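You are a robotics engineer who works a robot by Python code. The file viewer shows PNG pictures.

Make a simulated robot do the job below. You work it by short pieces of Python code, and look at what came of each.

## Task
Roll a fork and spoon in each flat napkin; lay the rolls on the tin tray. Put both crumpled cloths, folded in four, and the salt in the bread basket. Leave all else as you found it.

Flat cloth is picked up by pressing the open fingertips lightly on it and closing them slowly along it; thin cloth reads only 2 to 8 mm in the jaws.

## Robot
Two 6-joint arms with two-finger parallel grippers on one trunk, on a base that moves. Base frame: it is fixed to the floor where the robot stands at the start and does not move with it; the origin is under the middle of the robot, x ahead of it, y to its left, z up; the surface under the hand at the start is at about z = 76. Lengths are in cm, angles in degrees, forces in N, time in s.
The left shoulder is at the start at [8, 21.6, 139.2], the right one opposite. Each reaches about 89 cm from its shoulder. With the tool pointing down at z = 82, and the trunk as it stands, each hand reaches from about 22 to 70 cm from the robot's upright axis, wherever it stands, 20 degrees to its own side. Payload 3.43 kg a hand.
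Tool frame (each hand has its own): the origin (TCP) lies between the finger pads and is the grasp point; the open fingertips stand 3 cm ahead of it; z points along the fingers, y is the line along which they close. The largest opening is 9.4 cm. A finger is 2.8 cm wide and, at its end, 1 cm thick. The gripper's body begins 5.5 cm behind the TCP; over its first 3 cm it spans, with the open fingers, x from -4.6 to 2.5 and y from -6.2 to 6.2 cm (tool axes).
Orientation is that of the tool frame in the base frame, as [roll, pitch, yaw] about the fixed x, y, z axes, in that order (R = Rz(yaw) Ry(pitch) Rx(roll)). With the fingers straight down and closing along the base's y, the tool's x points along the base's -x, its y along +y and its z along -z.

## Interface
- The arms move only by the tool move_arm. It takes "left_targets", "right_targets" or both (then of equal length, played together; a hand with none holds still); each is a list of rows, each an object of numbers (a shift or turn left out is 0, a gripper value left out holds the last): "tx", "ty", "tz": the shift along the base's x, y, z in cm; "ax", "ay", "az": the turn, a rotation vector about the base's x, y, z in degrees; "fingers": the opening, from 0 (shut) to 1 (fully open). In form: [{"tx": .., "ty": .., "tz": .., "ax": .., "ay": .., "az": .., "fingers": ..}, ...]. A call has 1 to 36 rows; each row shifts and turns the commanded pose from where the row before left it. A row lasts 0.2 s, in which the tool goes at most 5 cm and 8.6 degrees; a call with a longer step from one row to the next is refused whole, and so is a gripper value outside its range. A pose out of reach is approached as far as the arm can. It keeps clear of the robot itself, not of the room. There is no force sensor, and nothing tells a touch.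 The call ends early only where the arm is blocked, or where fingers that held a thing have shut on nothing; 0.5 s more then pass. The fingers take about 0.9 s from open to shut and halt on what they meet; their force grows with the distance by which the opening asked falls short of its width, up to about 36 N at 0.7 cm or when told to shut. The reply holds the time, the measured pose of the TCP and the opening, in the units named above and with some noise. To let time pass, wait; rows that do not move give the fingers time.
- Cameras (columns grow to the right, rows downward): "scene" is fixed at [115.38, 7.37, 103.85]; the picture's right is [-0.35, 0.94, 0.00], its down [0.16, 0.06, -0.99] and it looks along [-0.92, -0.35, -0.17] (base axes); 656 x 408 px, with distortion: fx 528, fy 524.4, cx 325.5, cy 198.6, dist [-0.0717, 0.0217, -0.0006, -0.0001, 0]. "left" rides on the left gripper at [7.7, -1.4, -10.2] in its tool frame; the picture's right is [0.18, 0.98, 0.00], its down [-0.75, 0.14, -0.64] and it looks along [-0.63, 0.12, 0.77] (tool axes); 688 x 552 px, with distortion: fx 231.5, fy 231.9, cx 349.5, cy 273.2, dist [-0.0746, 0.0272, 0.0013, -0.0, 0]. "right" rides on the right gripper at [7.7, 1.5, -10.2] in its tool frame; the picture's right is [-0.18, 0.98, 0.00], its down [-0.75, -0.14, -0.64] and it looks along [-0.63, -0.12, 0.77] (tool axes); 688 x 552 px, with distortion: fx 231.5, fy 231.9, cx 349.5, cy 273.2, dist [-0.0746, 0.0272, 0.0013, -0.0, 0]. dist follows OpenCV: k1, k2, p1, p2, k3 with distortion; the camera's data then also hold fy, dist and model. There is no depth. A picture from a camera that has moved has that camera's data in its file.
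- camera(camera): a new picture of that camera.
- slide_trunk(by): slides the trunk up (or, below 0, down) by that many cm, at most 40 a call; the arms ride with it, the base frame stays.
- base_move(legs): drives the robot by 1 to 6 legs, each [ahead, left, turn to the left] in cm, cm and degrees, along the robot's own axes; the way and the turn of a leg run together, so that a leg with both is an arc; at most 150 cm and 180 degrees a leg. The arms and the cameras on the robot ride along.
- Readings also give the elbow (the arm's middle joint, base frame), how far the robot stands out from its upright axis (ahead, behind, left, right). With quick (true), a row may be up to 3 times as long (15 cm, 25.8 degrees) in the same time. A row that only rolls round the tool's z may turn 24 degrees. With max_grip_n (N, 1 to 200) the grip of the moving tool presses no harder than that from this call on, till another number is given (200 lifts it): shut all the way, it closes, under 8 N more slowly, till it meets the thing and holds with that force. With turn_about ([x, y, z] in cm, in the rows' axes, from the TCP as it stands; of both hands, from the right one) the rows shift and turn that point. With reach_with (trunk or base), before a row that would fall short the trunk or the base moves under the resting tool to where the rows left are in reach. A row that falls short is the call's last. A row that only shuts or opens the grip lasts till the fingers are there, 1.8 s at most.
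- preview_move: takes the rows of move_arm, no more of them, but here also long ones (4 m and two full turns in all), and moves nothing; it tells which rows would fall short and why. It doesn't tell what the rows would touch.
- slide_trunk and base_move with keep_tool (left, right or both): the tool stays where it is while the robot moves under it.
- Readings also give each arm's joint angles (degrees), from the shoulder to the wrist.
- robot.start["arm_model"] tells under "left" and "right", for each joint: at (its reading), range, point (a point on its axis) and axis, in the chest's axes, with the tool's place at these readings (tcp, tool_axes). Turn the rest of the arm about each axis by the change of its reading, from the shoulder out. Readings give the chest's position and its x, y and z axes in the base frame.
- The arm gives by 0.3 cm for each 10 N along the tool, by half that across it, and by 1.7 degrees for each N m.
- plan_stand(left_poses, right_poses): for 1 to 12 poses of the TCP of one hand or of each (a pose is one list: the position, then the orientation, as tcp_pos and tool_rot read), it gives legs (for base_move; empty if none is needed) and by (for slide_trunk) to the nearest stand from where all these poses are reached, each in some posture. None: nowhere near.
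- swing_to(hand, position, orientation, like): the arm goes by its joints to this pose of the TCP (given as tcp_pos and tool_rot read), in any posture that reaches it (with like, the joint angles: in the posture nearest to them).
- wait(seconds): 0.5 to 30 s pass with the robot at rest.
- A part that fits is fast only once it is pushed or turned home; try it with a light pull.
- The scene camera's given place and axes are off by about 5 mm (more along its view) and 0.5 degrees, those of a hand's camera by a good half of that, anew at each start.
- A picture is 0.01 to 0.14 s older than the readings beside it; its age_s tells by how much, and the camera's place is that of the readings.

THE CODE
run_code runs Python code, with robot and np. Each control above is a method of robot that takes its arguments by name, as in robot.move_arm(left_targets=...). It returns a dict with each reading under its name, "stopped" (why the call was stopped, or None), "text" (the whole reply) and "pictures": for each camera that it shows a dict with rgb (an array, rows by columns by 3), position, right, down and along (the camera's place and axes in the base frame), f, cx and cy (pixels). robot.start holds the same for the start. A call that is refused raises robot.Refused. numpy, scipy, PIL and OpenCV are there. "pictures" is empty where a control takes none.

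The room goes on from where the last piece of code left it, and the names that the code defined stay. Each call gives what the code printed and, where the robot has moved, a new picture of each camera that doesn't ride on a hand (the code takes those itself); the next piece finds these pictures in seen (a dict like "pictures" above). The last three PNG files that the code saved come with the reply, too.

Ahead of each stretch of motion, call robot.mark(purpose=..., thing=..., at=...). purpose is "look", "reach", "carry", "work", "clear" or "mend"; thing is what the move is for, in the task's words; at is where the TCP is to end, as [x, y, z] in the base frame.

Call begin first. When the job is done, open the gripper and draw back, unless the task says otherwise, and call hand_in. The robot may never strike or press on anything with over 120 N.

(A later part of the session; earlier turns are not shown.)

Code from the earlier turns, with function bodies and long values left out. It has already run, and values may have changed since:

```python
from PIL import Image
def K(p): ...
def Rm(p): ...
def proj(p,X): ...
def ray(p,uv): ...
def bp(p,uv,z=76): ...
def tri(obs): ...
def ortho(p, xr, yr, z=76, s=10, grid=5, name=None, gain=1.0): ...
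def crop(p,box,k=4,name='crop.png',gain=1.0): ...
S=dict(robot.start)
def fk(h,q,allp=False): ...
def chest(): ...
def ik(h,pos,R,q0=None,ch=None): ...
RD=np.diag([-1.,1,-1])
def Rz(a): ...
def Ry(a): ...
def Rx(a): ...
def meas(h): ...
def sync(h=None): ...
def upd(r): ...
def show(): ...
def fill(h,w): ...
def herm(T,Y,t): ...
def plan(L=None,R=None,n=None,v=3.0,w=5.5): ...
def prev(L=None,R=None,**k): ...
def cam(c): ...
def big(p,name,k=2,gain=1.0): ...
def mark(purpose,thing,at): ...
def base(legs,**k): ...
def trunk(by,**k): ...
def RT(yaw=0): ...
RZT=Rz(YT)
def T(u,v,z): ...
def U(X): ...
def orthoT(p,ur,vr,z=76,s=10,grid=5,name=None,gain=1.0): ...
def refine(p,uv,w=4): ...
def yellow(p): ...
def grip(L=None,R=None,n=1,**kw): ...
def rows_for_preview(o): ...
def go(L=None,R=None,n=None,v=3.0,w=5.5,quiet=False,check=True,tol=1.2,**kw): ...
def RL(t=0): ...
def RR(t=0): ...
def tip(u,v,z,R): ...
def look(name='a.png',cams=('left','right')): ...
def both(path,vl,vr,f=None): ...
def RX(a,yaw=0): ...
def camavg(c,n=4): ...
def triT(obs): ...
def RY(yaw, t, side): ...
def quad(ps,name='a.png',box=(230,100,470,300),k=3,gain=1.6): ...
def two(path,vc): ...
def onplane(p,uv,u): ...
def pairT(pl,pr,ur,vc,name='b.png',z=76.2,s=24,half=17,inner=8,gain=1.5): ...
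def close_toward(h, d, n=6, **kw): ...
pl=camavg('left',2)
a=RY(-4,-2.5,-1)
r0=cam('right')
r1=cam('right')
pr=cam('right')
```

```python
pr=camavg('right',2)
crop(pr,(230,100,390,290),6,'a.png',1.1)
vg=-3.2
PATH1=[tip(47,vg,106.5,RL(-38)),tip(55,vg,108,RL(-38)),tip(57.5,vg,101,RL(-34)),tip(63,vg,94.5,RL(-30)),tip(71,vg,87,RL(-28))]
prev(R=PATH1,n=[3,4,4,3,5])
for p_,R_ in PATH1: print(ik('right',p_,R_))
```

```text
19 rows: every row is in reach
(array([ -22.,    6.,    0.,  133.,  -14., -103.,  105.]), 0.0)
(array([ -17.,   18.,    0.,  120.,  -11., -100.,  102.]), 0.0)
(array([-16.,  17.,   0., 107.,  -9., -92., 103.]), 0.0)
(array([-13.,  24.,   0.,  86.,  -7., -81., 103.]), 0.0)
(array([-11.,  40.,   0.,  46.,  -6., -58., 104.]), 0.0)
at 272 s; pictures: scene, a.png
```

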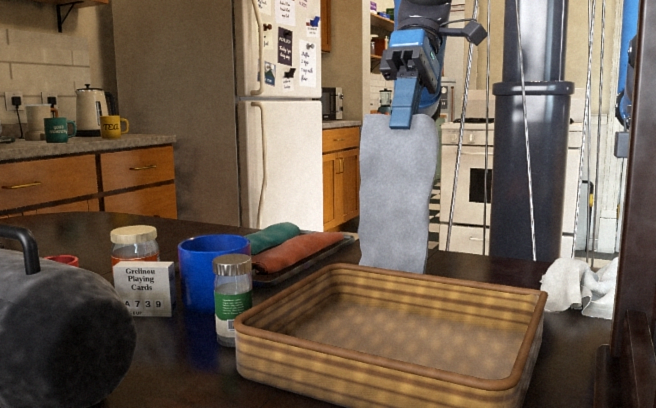

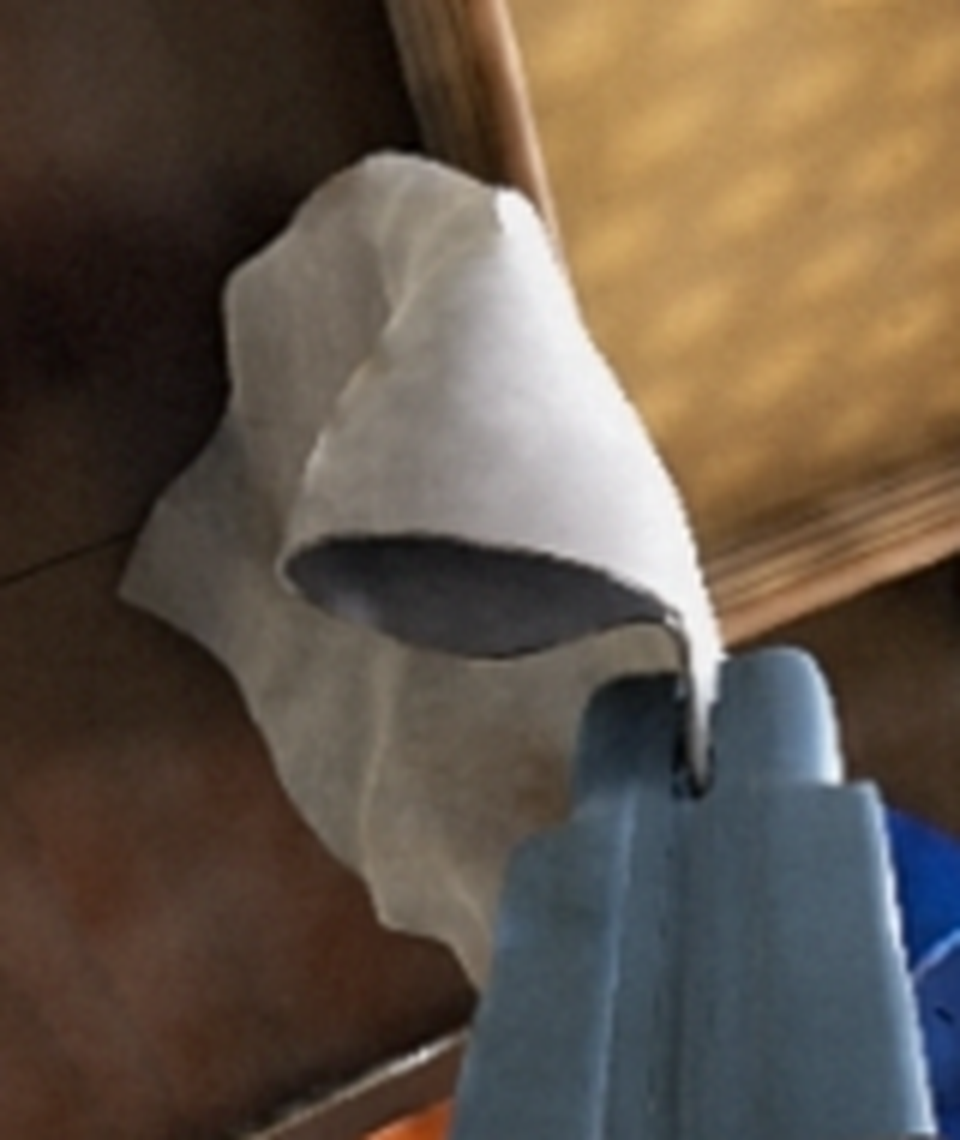

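```python
vg=-2.4
mark('carry','grey cloth',T(60,vg,82))
go(R=[tip(46,vg,107,RL(-38)),tip(56.5,vg,108,RL(-38)),tip(57.5,vg,102,RL(-34))],n=[4,6,5],quiet=True)
pa=cam('right'); sa=cam('scene')
go(R=[tip(58.5,vg,100,RL(-33)),tip(64,vg,94.5,RL(-30)),tip(71.5,vg,87,RL(-28))],n=[2,3,5])
pr=camavg('right',2)
Image.fromarray(np.hstack([pa['rgb'],pr['rgb']])).save('a.png')
Image.fromarray(np.hstack([crop(p,(240,70,500,390),2,'c.png',1.2) for p in(sa,cam('scene'))])).save('c.png')
orthoT(pr,(50,76),(-13,12),z=77,s=35,grid=1,name='b.png')
```

```text
left [33.21 23.91 90.05] [179.8, 0.0, 87.9] open 3.36 q [-1.2, -12.8, 0.0, 123.3, -0.1, -110.3, -84.2] err [-0.02 -0.17  0.05] 0.2
right [ 69.18 -11.27  89.64] [151.7, -0.1, 83.1] open 0.23 q [-11.8, 41.4, 0.0, 43.2, -6.7, -57.0, 104.3] err [-0.08 -0.22 -0.01] 0.4
t 277.9 stopped None base [-3.45, 7.17, -6.6] chest [-3.69, 7.09, 139.08]
at 279 s; pictures: scene, a.png, c.png, b.png
```

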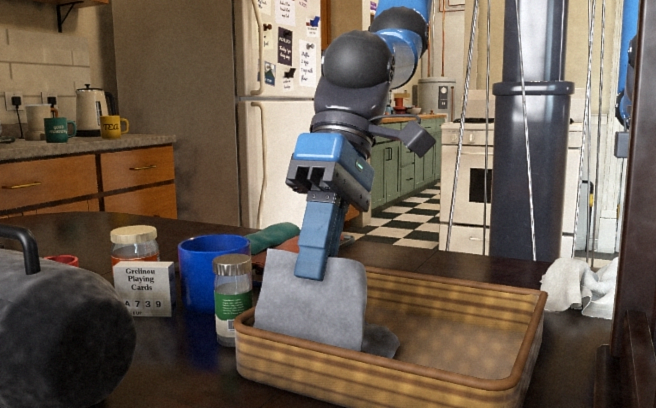

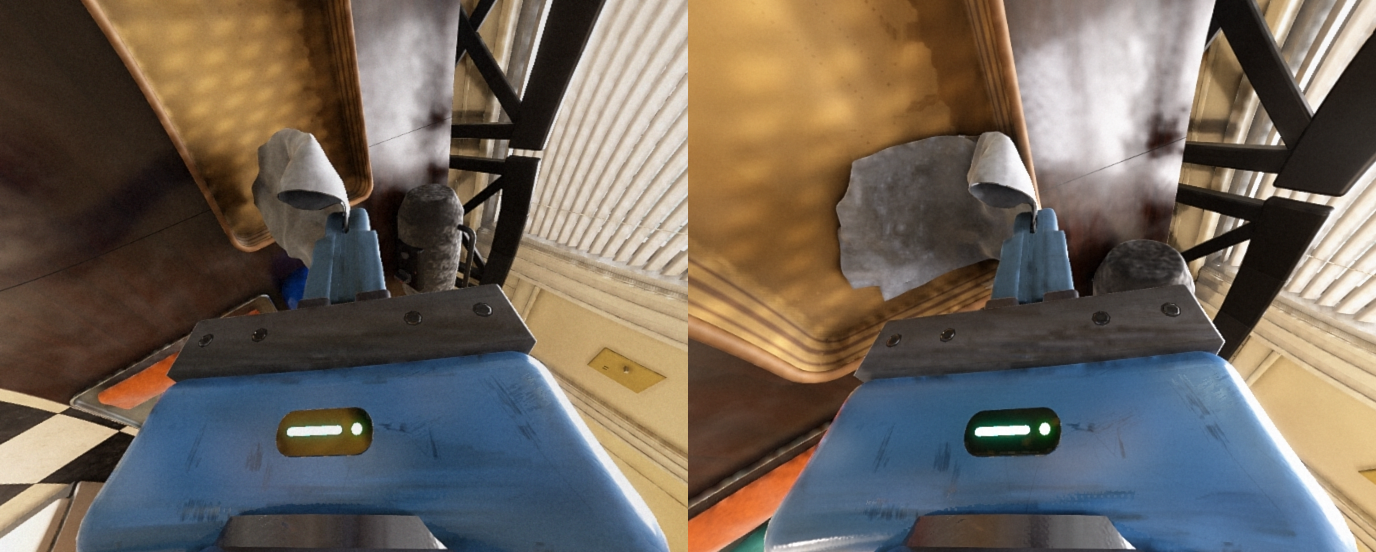

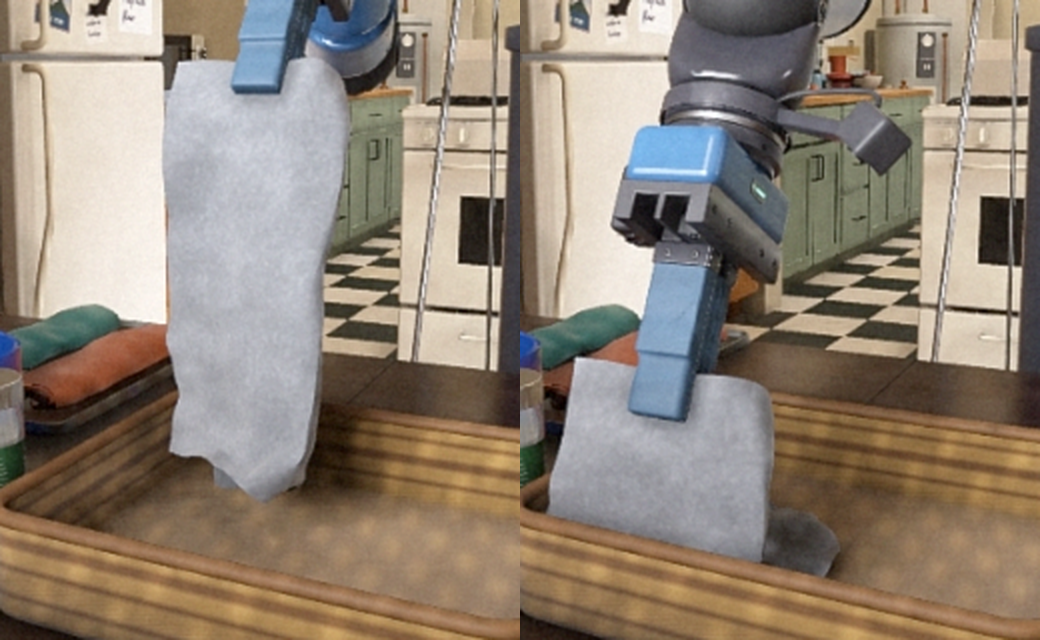

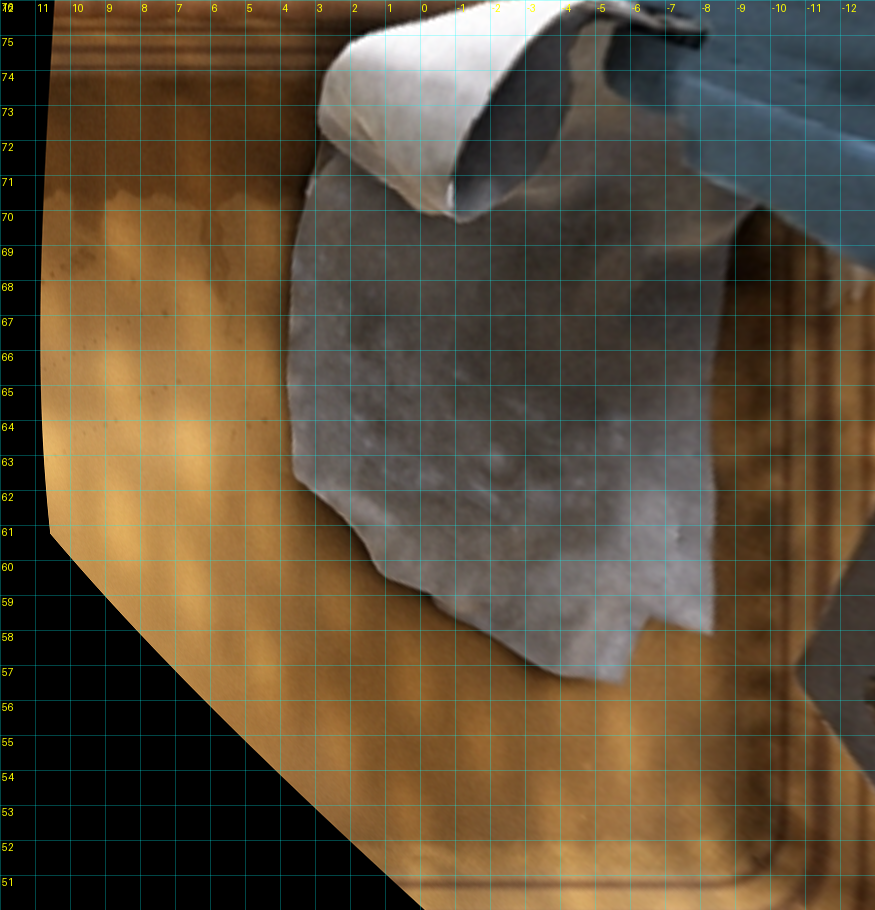

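```python
def RQ(t,q): return RZT@Ry(t)@Rz(q)@RD
mark('mend','grey cloth',T(55,0,106))
go(R=[tip(66,-1.5,95,RL(-28)),tip(60,0,103,RQ(-28,-60)),tip(58,1,105,RQ(-28,0))],n=[4,5,8],w=7)
robot.wait(seconds=1.0)
pr=camavg('right',2); pl=camavg('left',2)
Image.fromarray(np.hstack([pl['rgb'],pr['rgb']])).save('a.png')
crop(camavg('scene',2),(330,60,520,350),4,'c.png',1.2)
```

```text
left [33.22 23.92 90.04] [179.8, 0.0, 87.9] open 3.36 q [-1.2, -12.8, 0.0, 123.3, -0.1, -110.3, -84.2] err [-0.01 -0.16  0.04] 0.2
right [ 56.33  -6.23 107.68] [179.8, 27.8, 172.8] open 0.23 q [-19.4, 26.5, 0.0, 103.4, -9.1, -103.3, 15.6] err [ 0.05 -0.23  0.03] 0.3
t 282.9 stopped None base [-3.45, 7.17, -6.6] chest [-3.67, 7.1, 139.08]
at 284 s; pictures: scene, a.png, c.png
```

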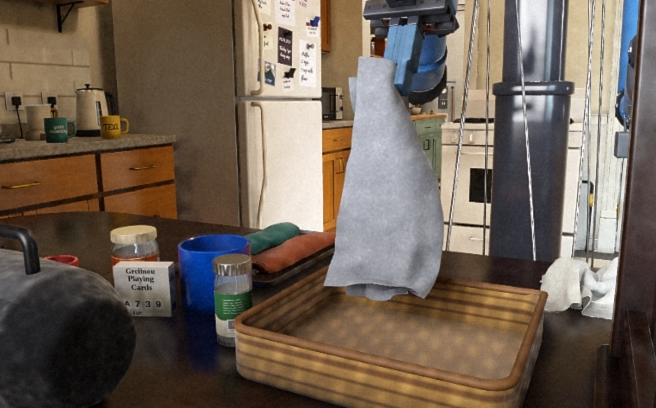

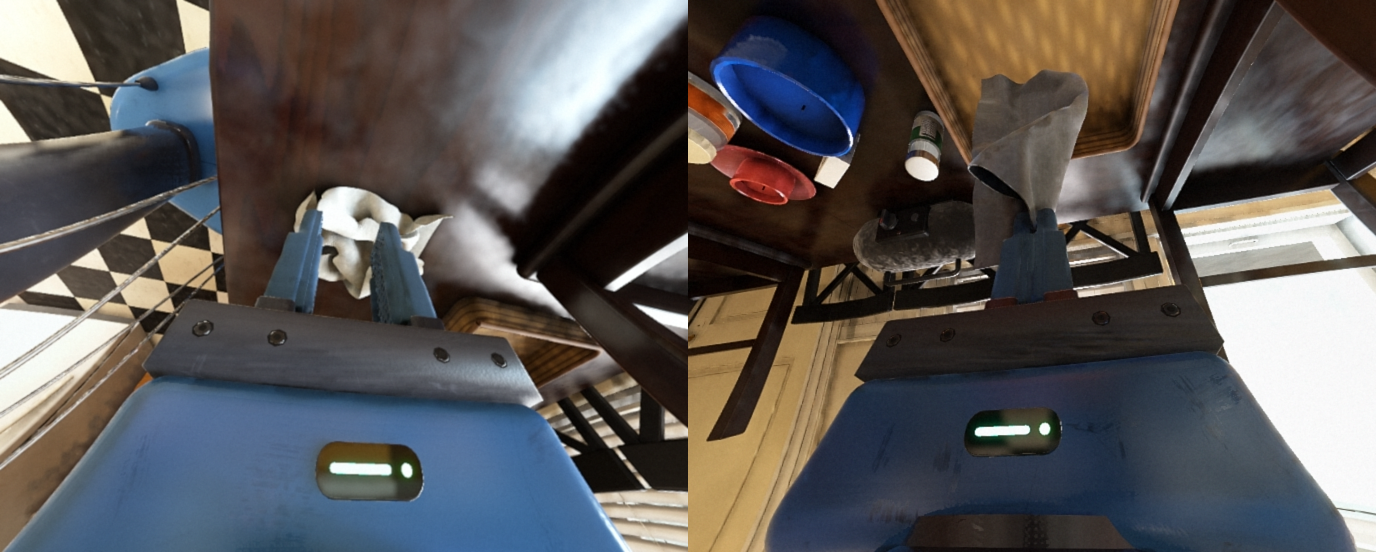

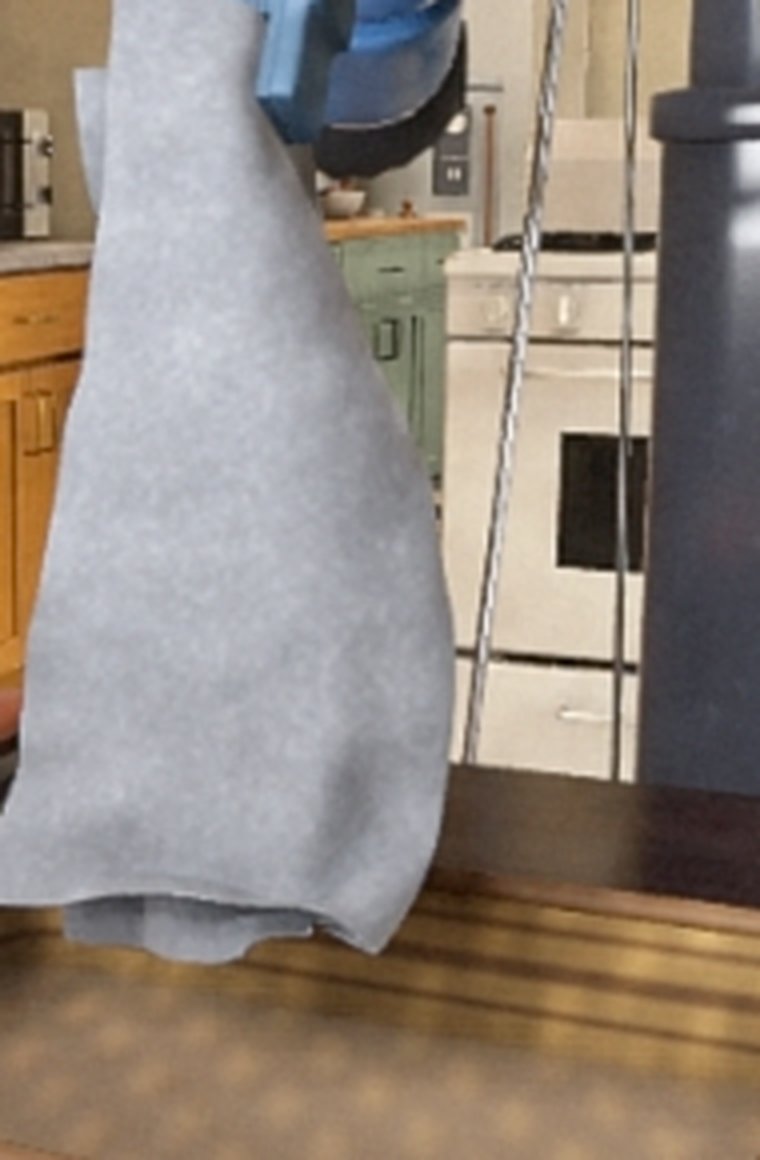

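```python
go(R=[tip(56.5,-1.0,105,RQ(-22,50)),tip(55.5,-2.2,104.5,RR(-24))],n=[7,7],w=7)
robot.wait(seconds=1.0)
pr=camavg('right',2)
crop(pr,(200,40,520,320),4,'a.png',1.3)
crop(camavg('scene',2),(300,60,490,350),4,'c.png',1.2)
```

```text
left [33.22 23.91 90.04] [179.8, 0.0, 87.9] open 3.36 q [-1.2, -12.8, 0.0, 123.3, -0.1, -110.3, -84.2] err [-0.01 -0.17  0.04] 0.2
right [ 53.58  -9.07 107.24] [-156.1, -0.2, -97.3] open 0.23 q [-16.2, 24.0, 0.0, 108.0, -7.3, -108.9, -77.0] err [-0.01 -0.18 -0.  ] 0.3
t 287.6 stopped None base [-3.45, 7.17, -6.6] chest [-3.67, 7.1, 139.08]
at 289 s; pictures: scene, a.png, c.png
```

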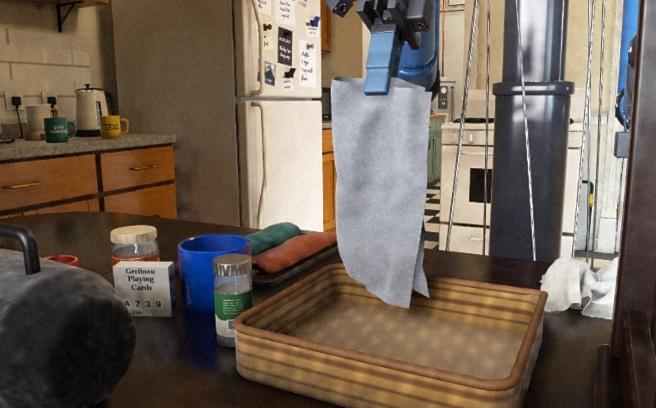

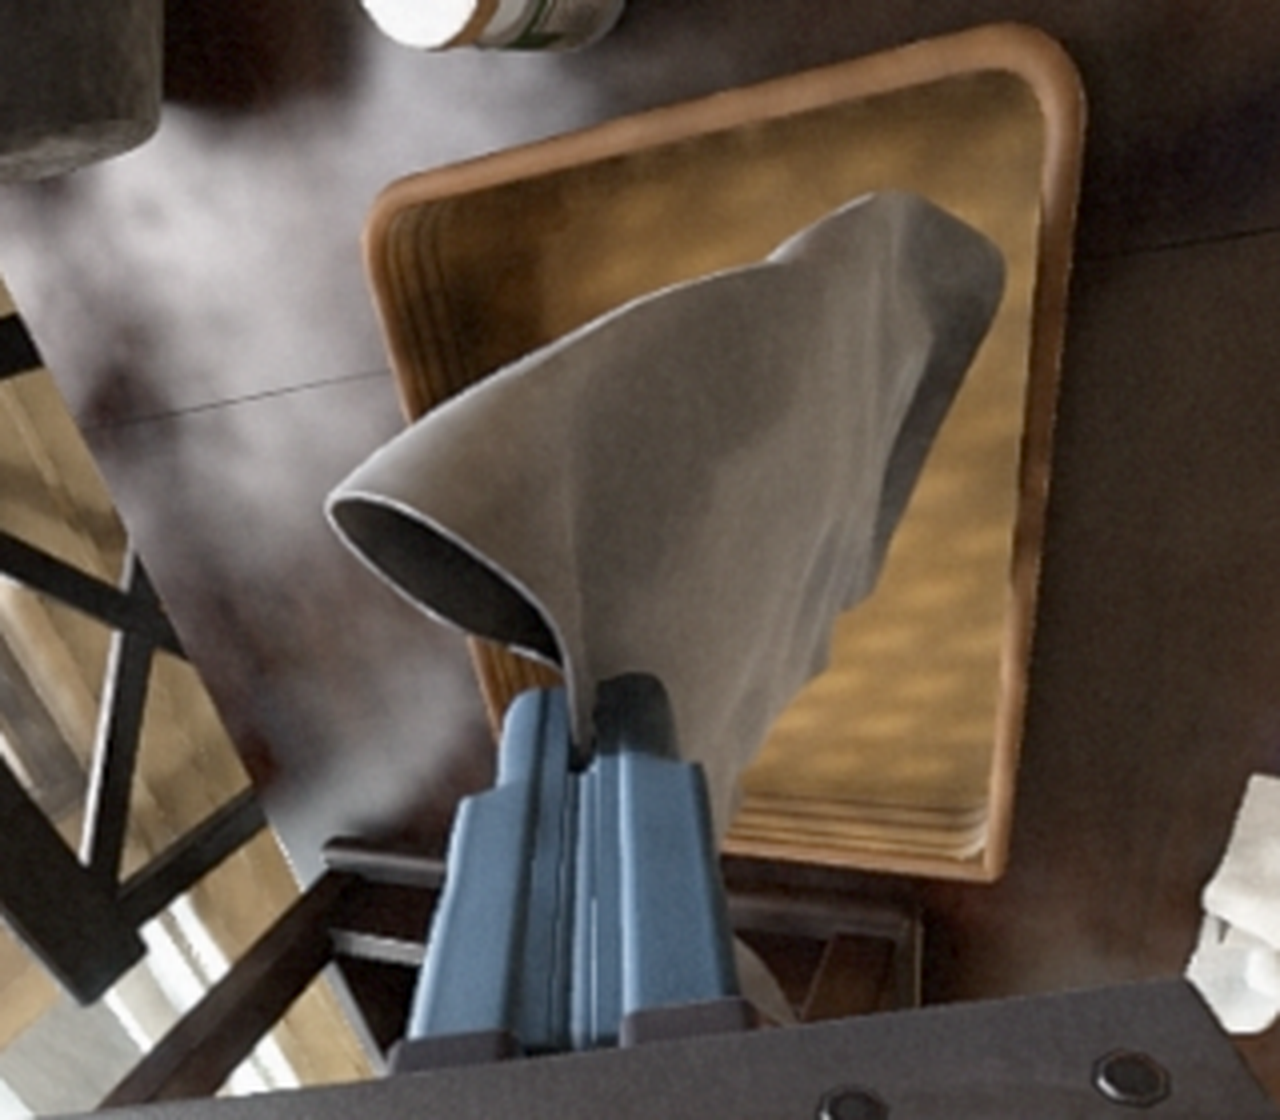

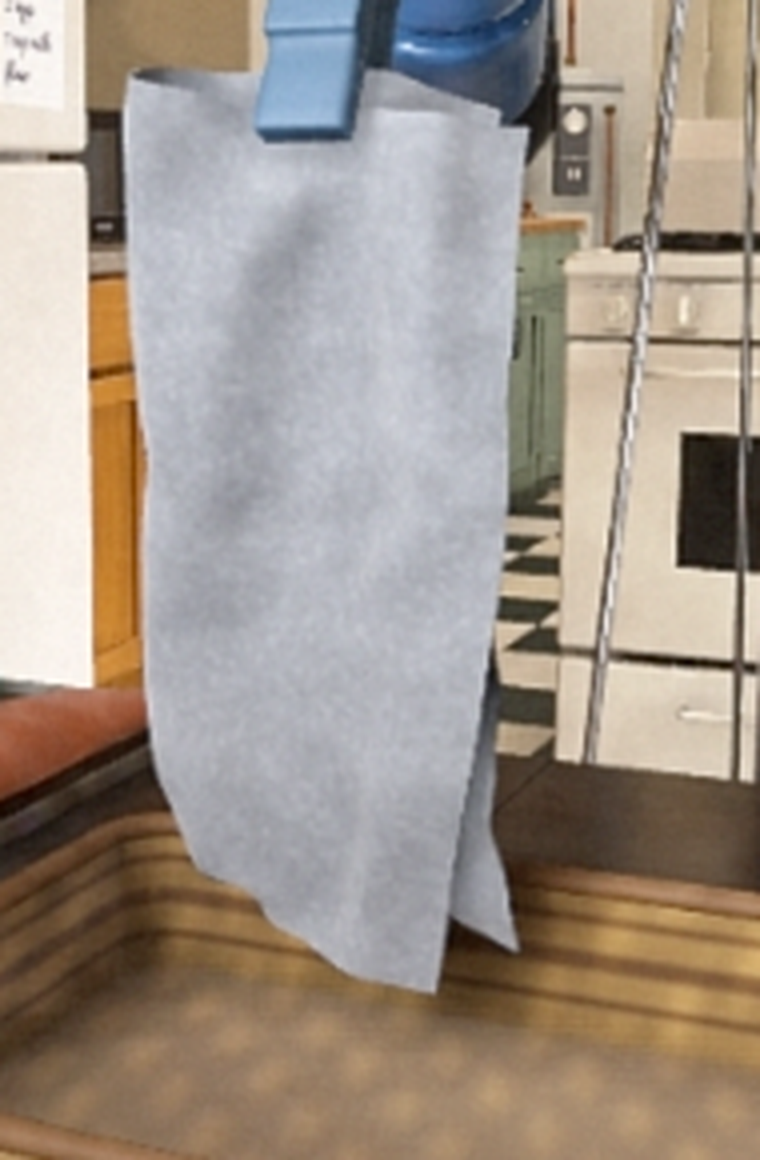

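```python
vg=-3.7
mark('carry','grey cloth',T(60,vg,82))
go(R=[tip(56,vg,102.5,RR(-25)),tip(59,vg,99.5,RR(-26)),tip(65,vg,94.3,RR(-28)),tip(72,vg,87,RR(-29))],n=[3,3,3,5])
pr=camavg('right',2)
big(pr,'a.png')
crop(cam('scene'),(220,150,500,400),4,'c.png',1.2)
orthoT(pr,(50,76),(-13,12),z=77,s=35,grid=1,name='b.png')
```

```text
left [33.22 23.91 90.04] [179.8, 0.0, 87.9] open 3.36 q [-1.2, -12.8, 0.0, 123.3, -0.1, -110.2, -84.2] err [-0.01 -0.17  0.04] 0.2
right [ 69.57 -12.62  89.56] [-151.2, -0.2, -97.1] open 0.23 q [-10.6, 41.9, 0.0, 42.0, -6.7, -55.7, -76.7] err [ 0.02 -0.23 -0.06] 0.3
t 292.2 stopped None base [-3.45, 7.17, -6.6] chest [-3.66, 7.1, 139.08]
at 292 s; pictures: scene, a.png, c.png, b.png
```

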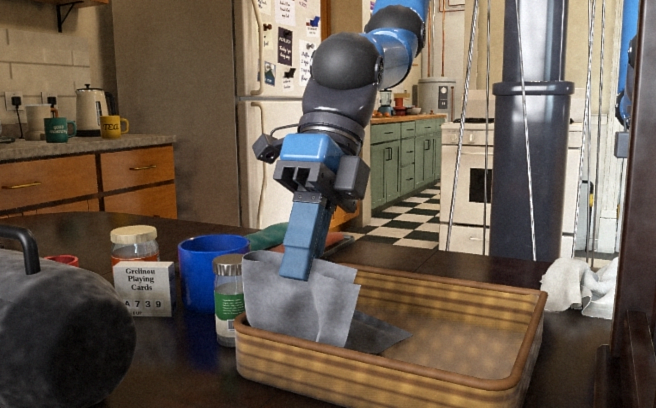

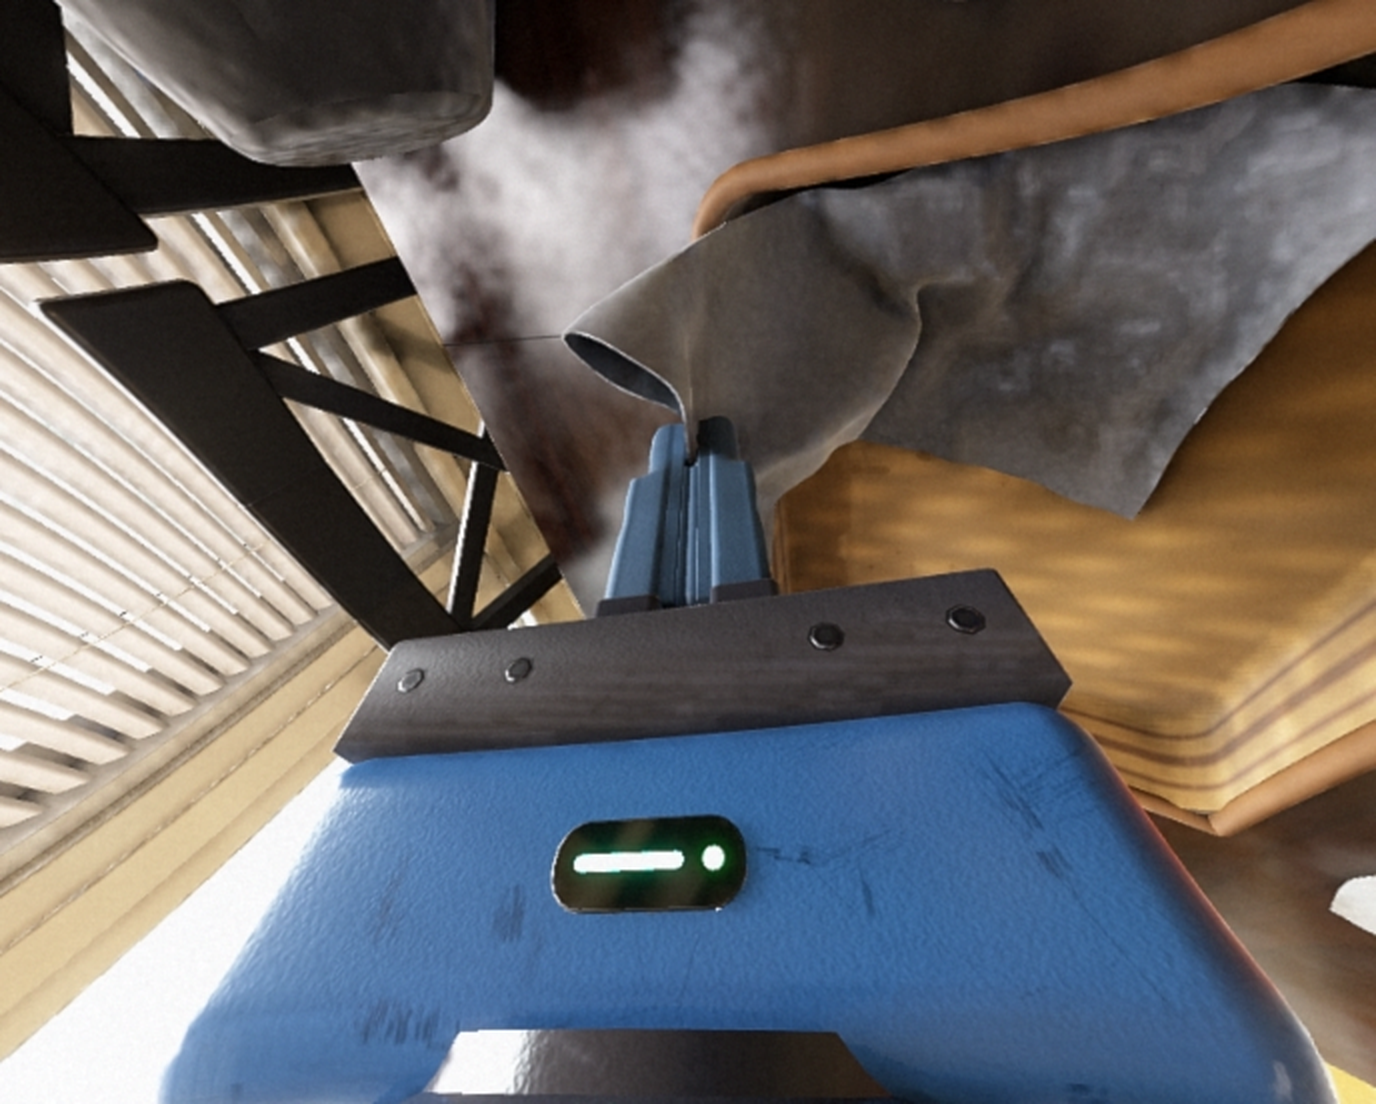

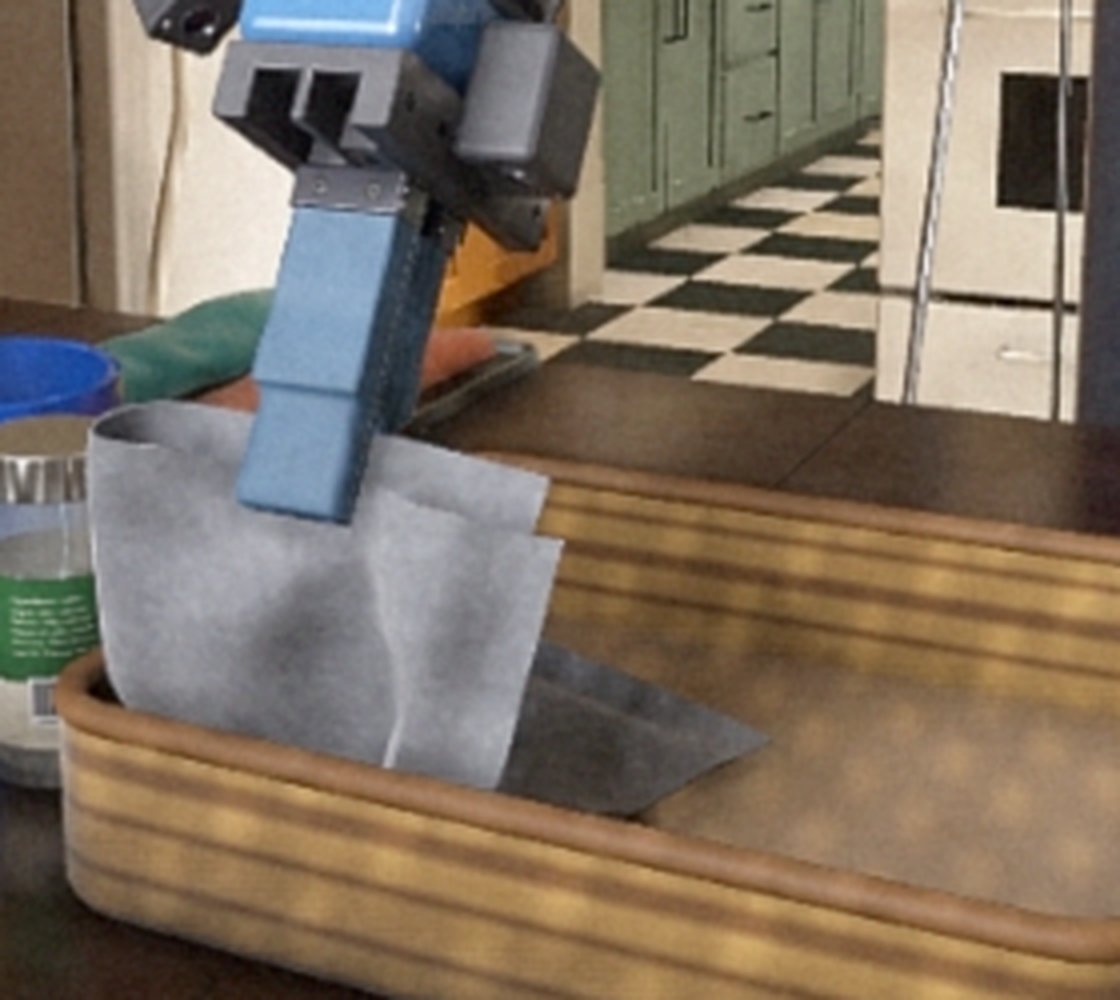

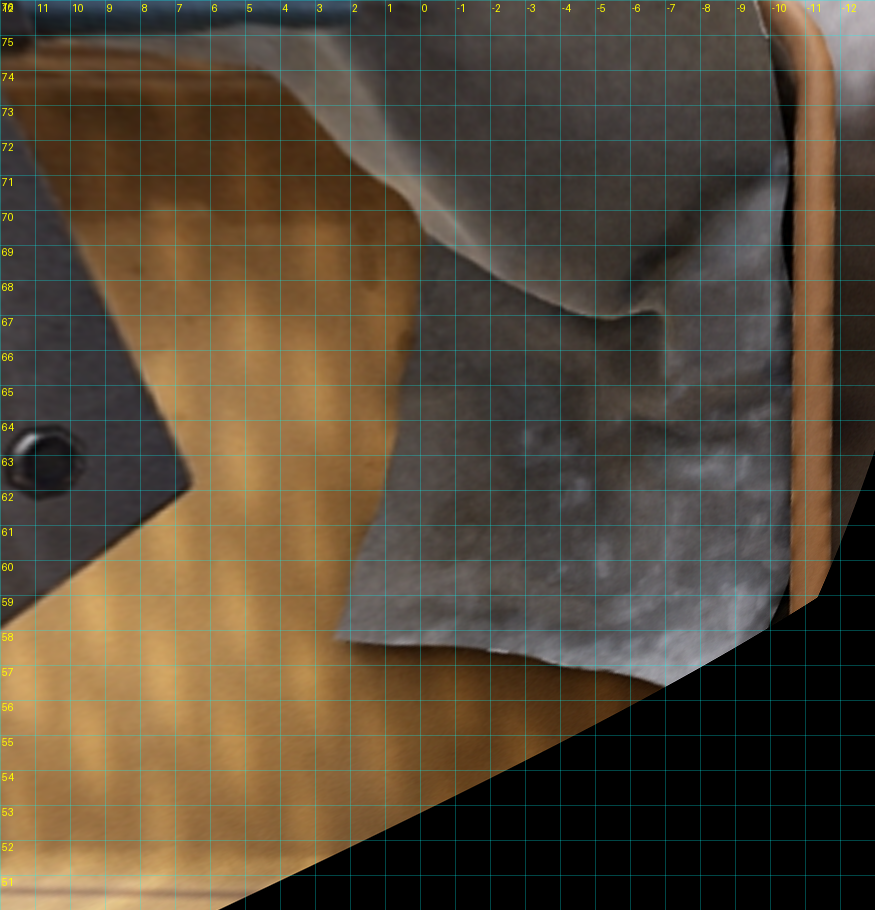

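```python
mark('work','grey cloth',T(58,-3.5,82))
go(R=[tip(66,-3.6,87.2,RY(-2,-29,1)),tip(61.5,-3.3,84,RY(-4,-29,1)),tip(59.3,-3.1,80,RY(-6,-28,1))],n=[4,3,4])
pr=camavg('right',2)
big(pr,'a.png')
crop(cam('scene'),(220,150,500,400),4,'c.png',1.2)
orthoT(pr,(50,76),(-13,12),z=77.5,s=35,grid=1,name='b.png')
```

```text
left [33.21 23.91 90.04] [179.8, 0.0, 87.9] open 3.36 q [-1.2, -12.8, 0.0, 123.3, -0.1, -110.3, -84.2] err [-0.02 -0.17  0.04] 0.2
right [ 57.07 -10.29  82.62] [-151.9, 0.0, -103.0] open 0.23 q [-15.6, 18.4, 0.0, 69.0, -11.5, -61.6, -65.0] err [-0.02 -0.2  -0.03] 0.1
t 294.9 stopped None base [-3.45, 7.17, -6.6] chest [-3.67, 7.1, 139.08]
at 295 s; pictures: scene, a.png, c.png, b.png
```

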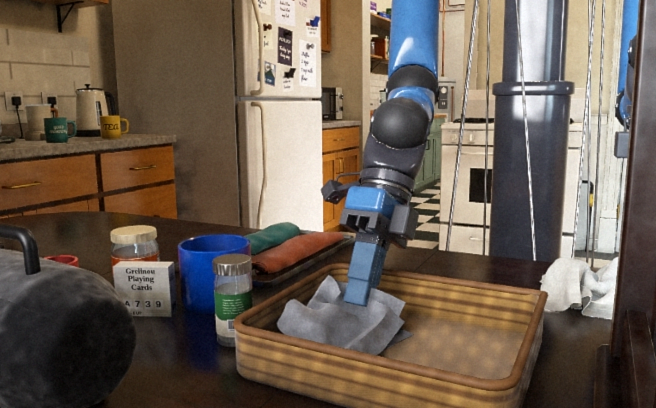

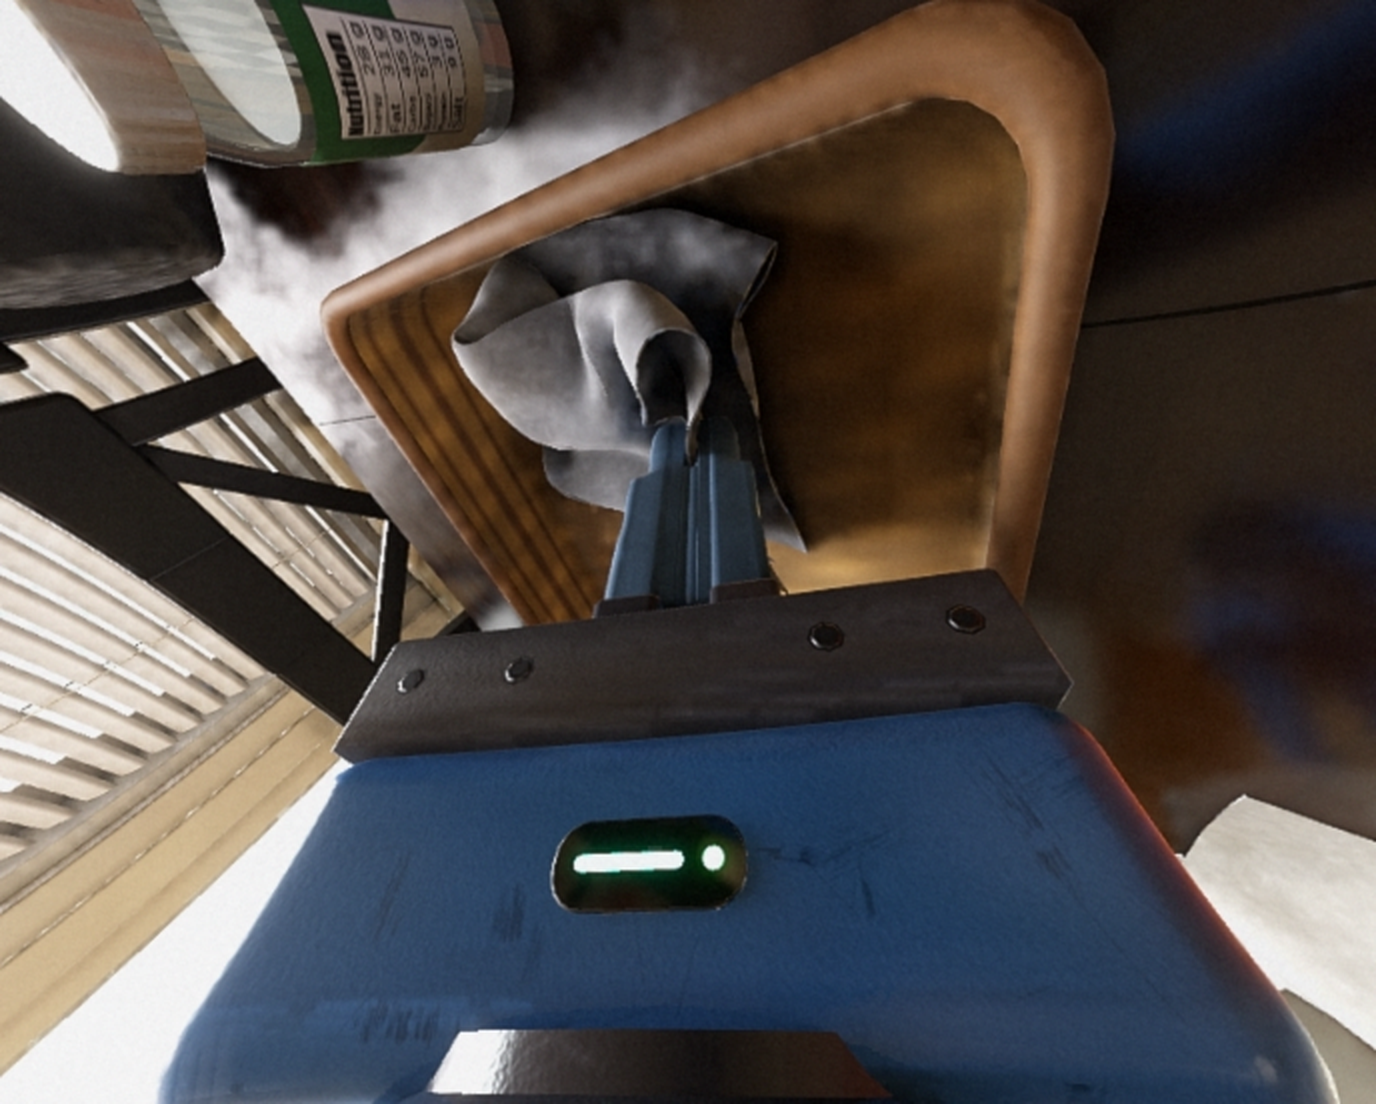

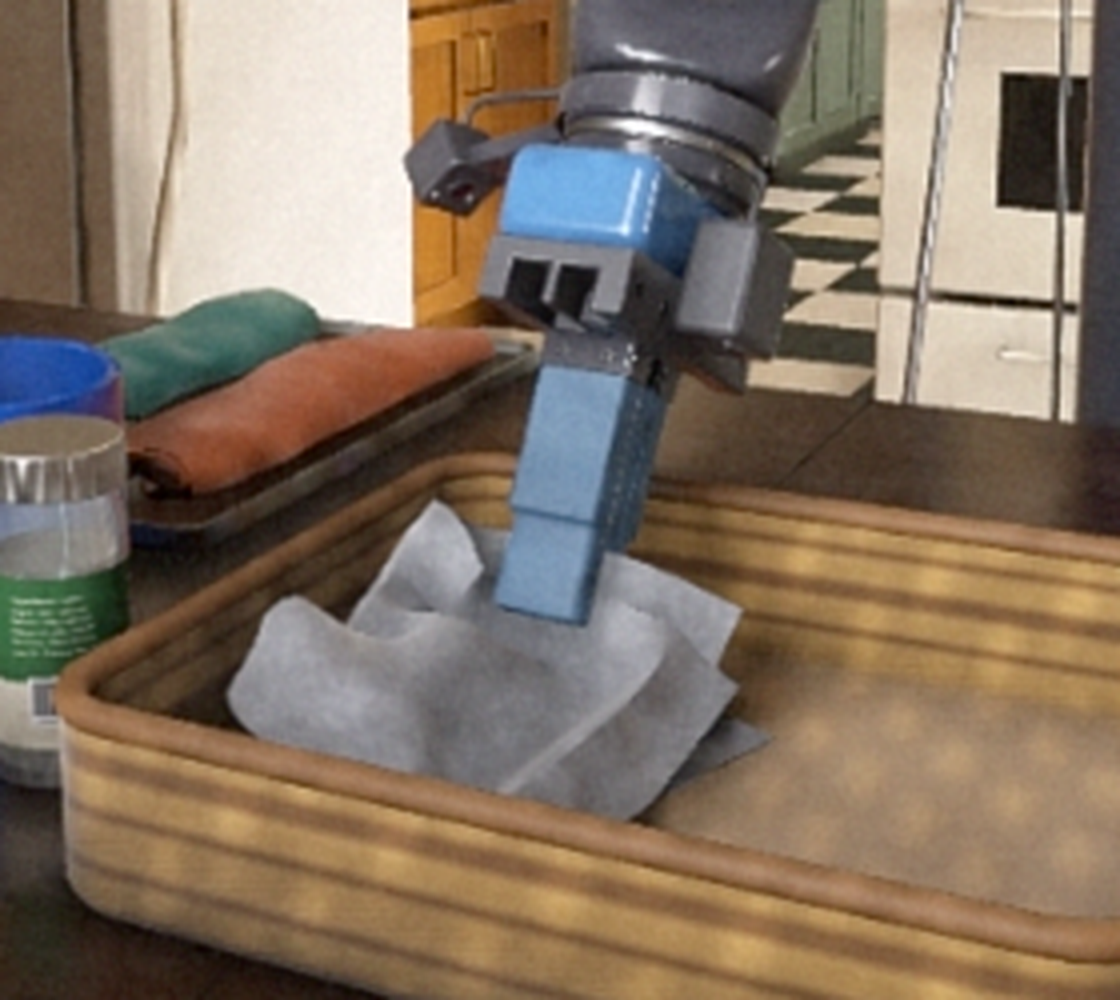

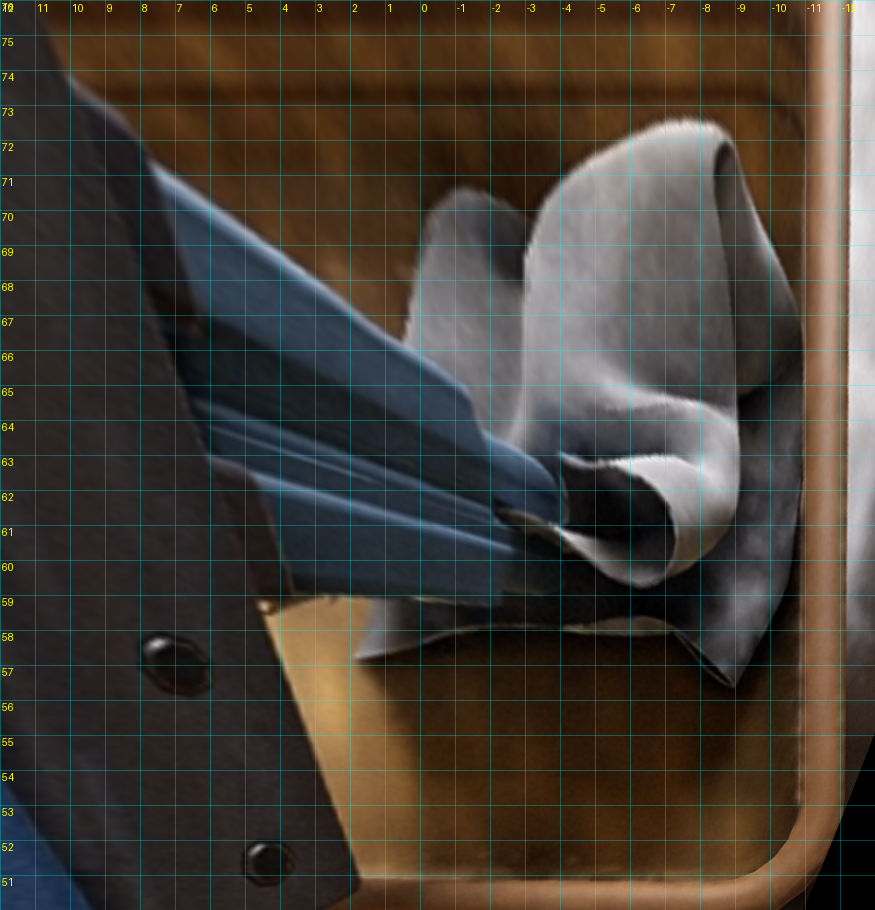

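```python
go(R=[tip(59.0,-3.3,78.7,RY(-5,-24,1))],n=[3],quiet=True)
grip(R=1.6)
mark('clear','grey cloth',T(56,-3,90))
go(R=[tip(57.5,-3.3,78.3,RY(-3,-12,1))+(1.8,),tip(55.8,-3.3,78.5,RR(-3))+(1.8,),tip(55.8,-3.3,84,RR(-5))+(3,),tip(55,-3,89,RQ(-10,30))+(8,)],n=[3,3,3,8],w=7)
pr=camavg('right',2)
big(pr,'a.png')
crop(camavg('scene',2),(220,230,460,400),5,'c.png',1.2)
orthoT(pr,(50,76),(-13,12),z=78,s=35,grid=1,name='b.png')
```

```text
grip 3.36 1.62 None
left [33.21 23.91 90.05] [179.8, 0.0, 87.9] open 3.36 q [-1.2, -12.8, 0.0, 123.3, -0.1, -110.3, -84.2] err [-0.02 -0.17  0.05] 0.2
right [53.68 -9.95 91.94] [-175.0, 8.5, -156.8] open 8.03 q [-13.5, 22.5, 0.0, 83.4, -2.4, -96.4, -16.5] err [-0.01 -0.24 -0.01] 0.2
t 301.3 stopped None base [-3.45, 7.17, -6.6] chest [-3.68, 7.09, 139.08]
at 301 s; pictures: scene, a.png, c.png, b.png
```

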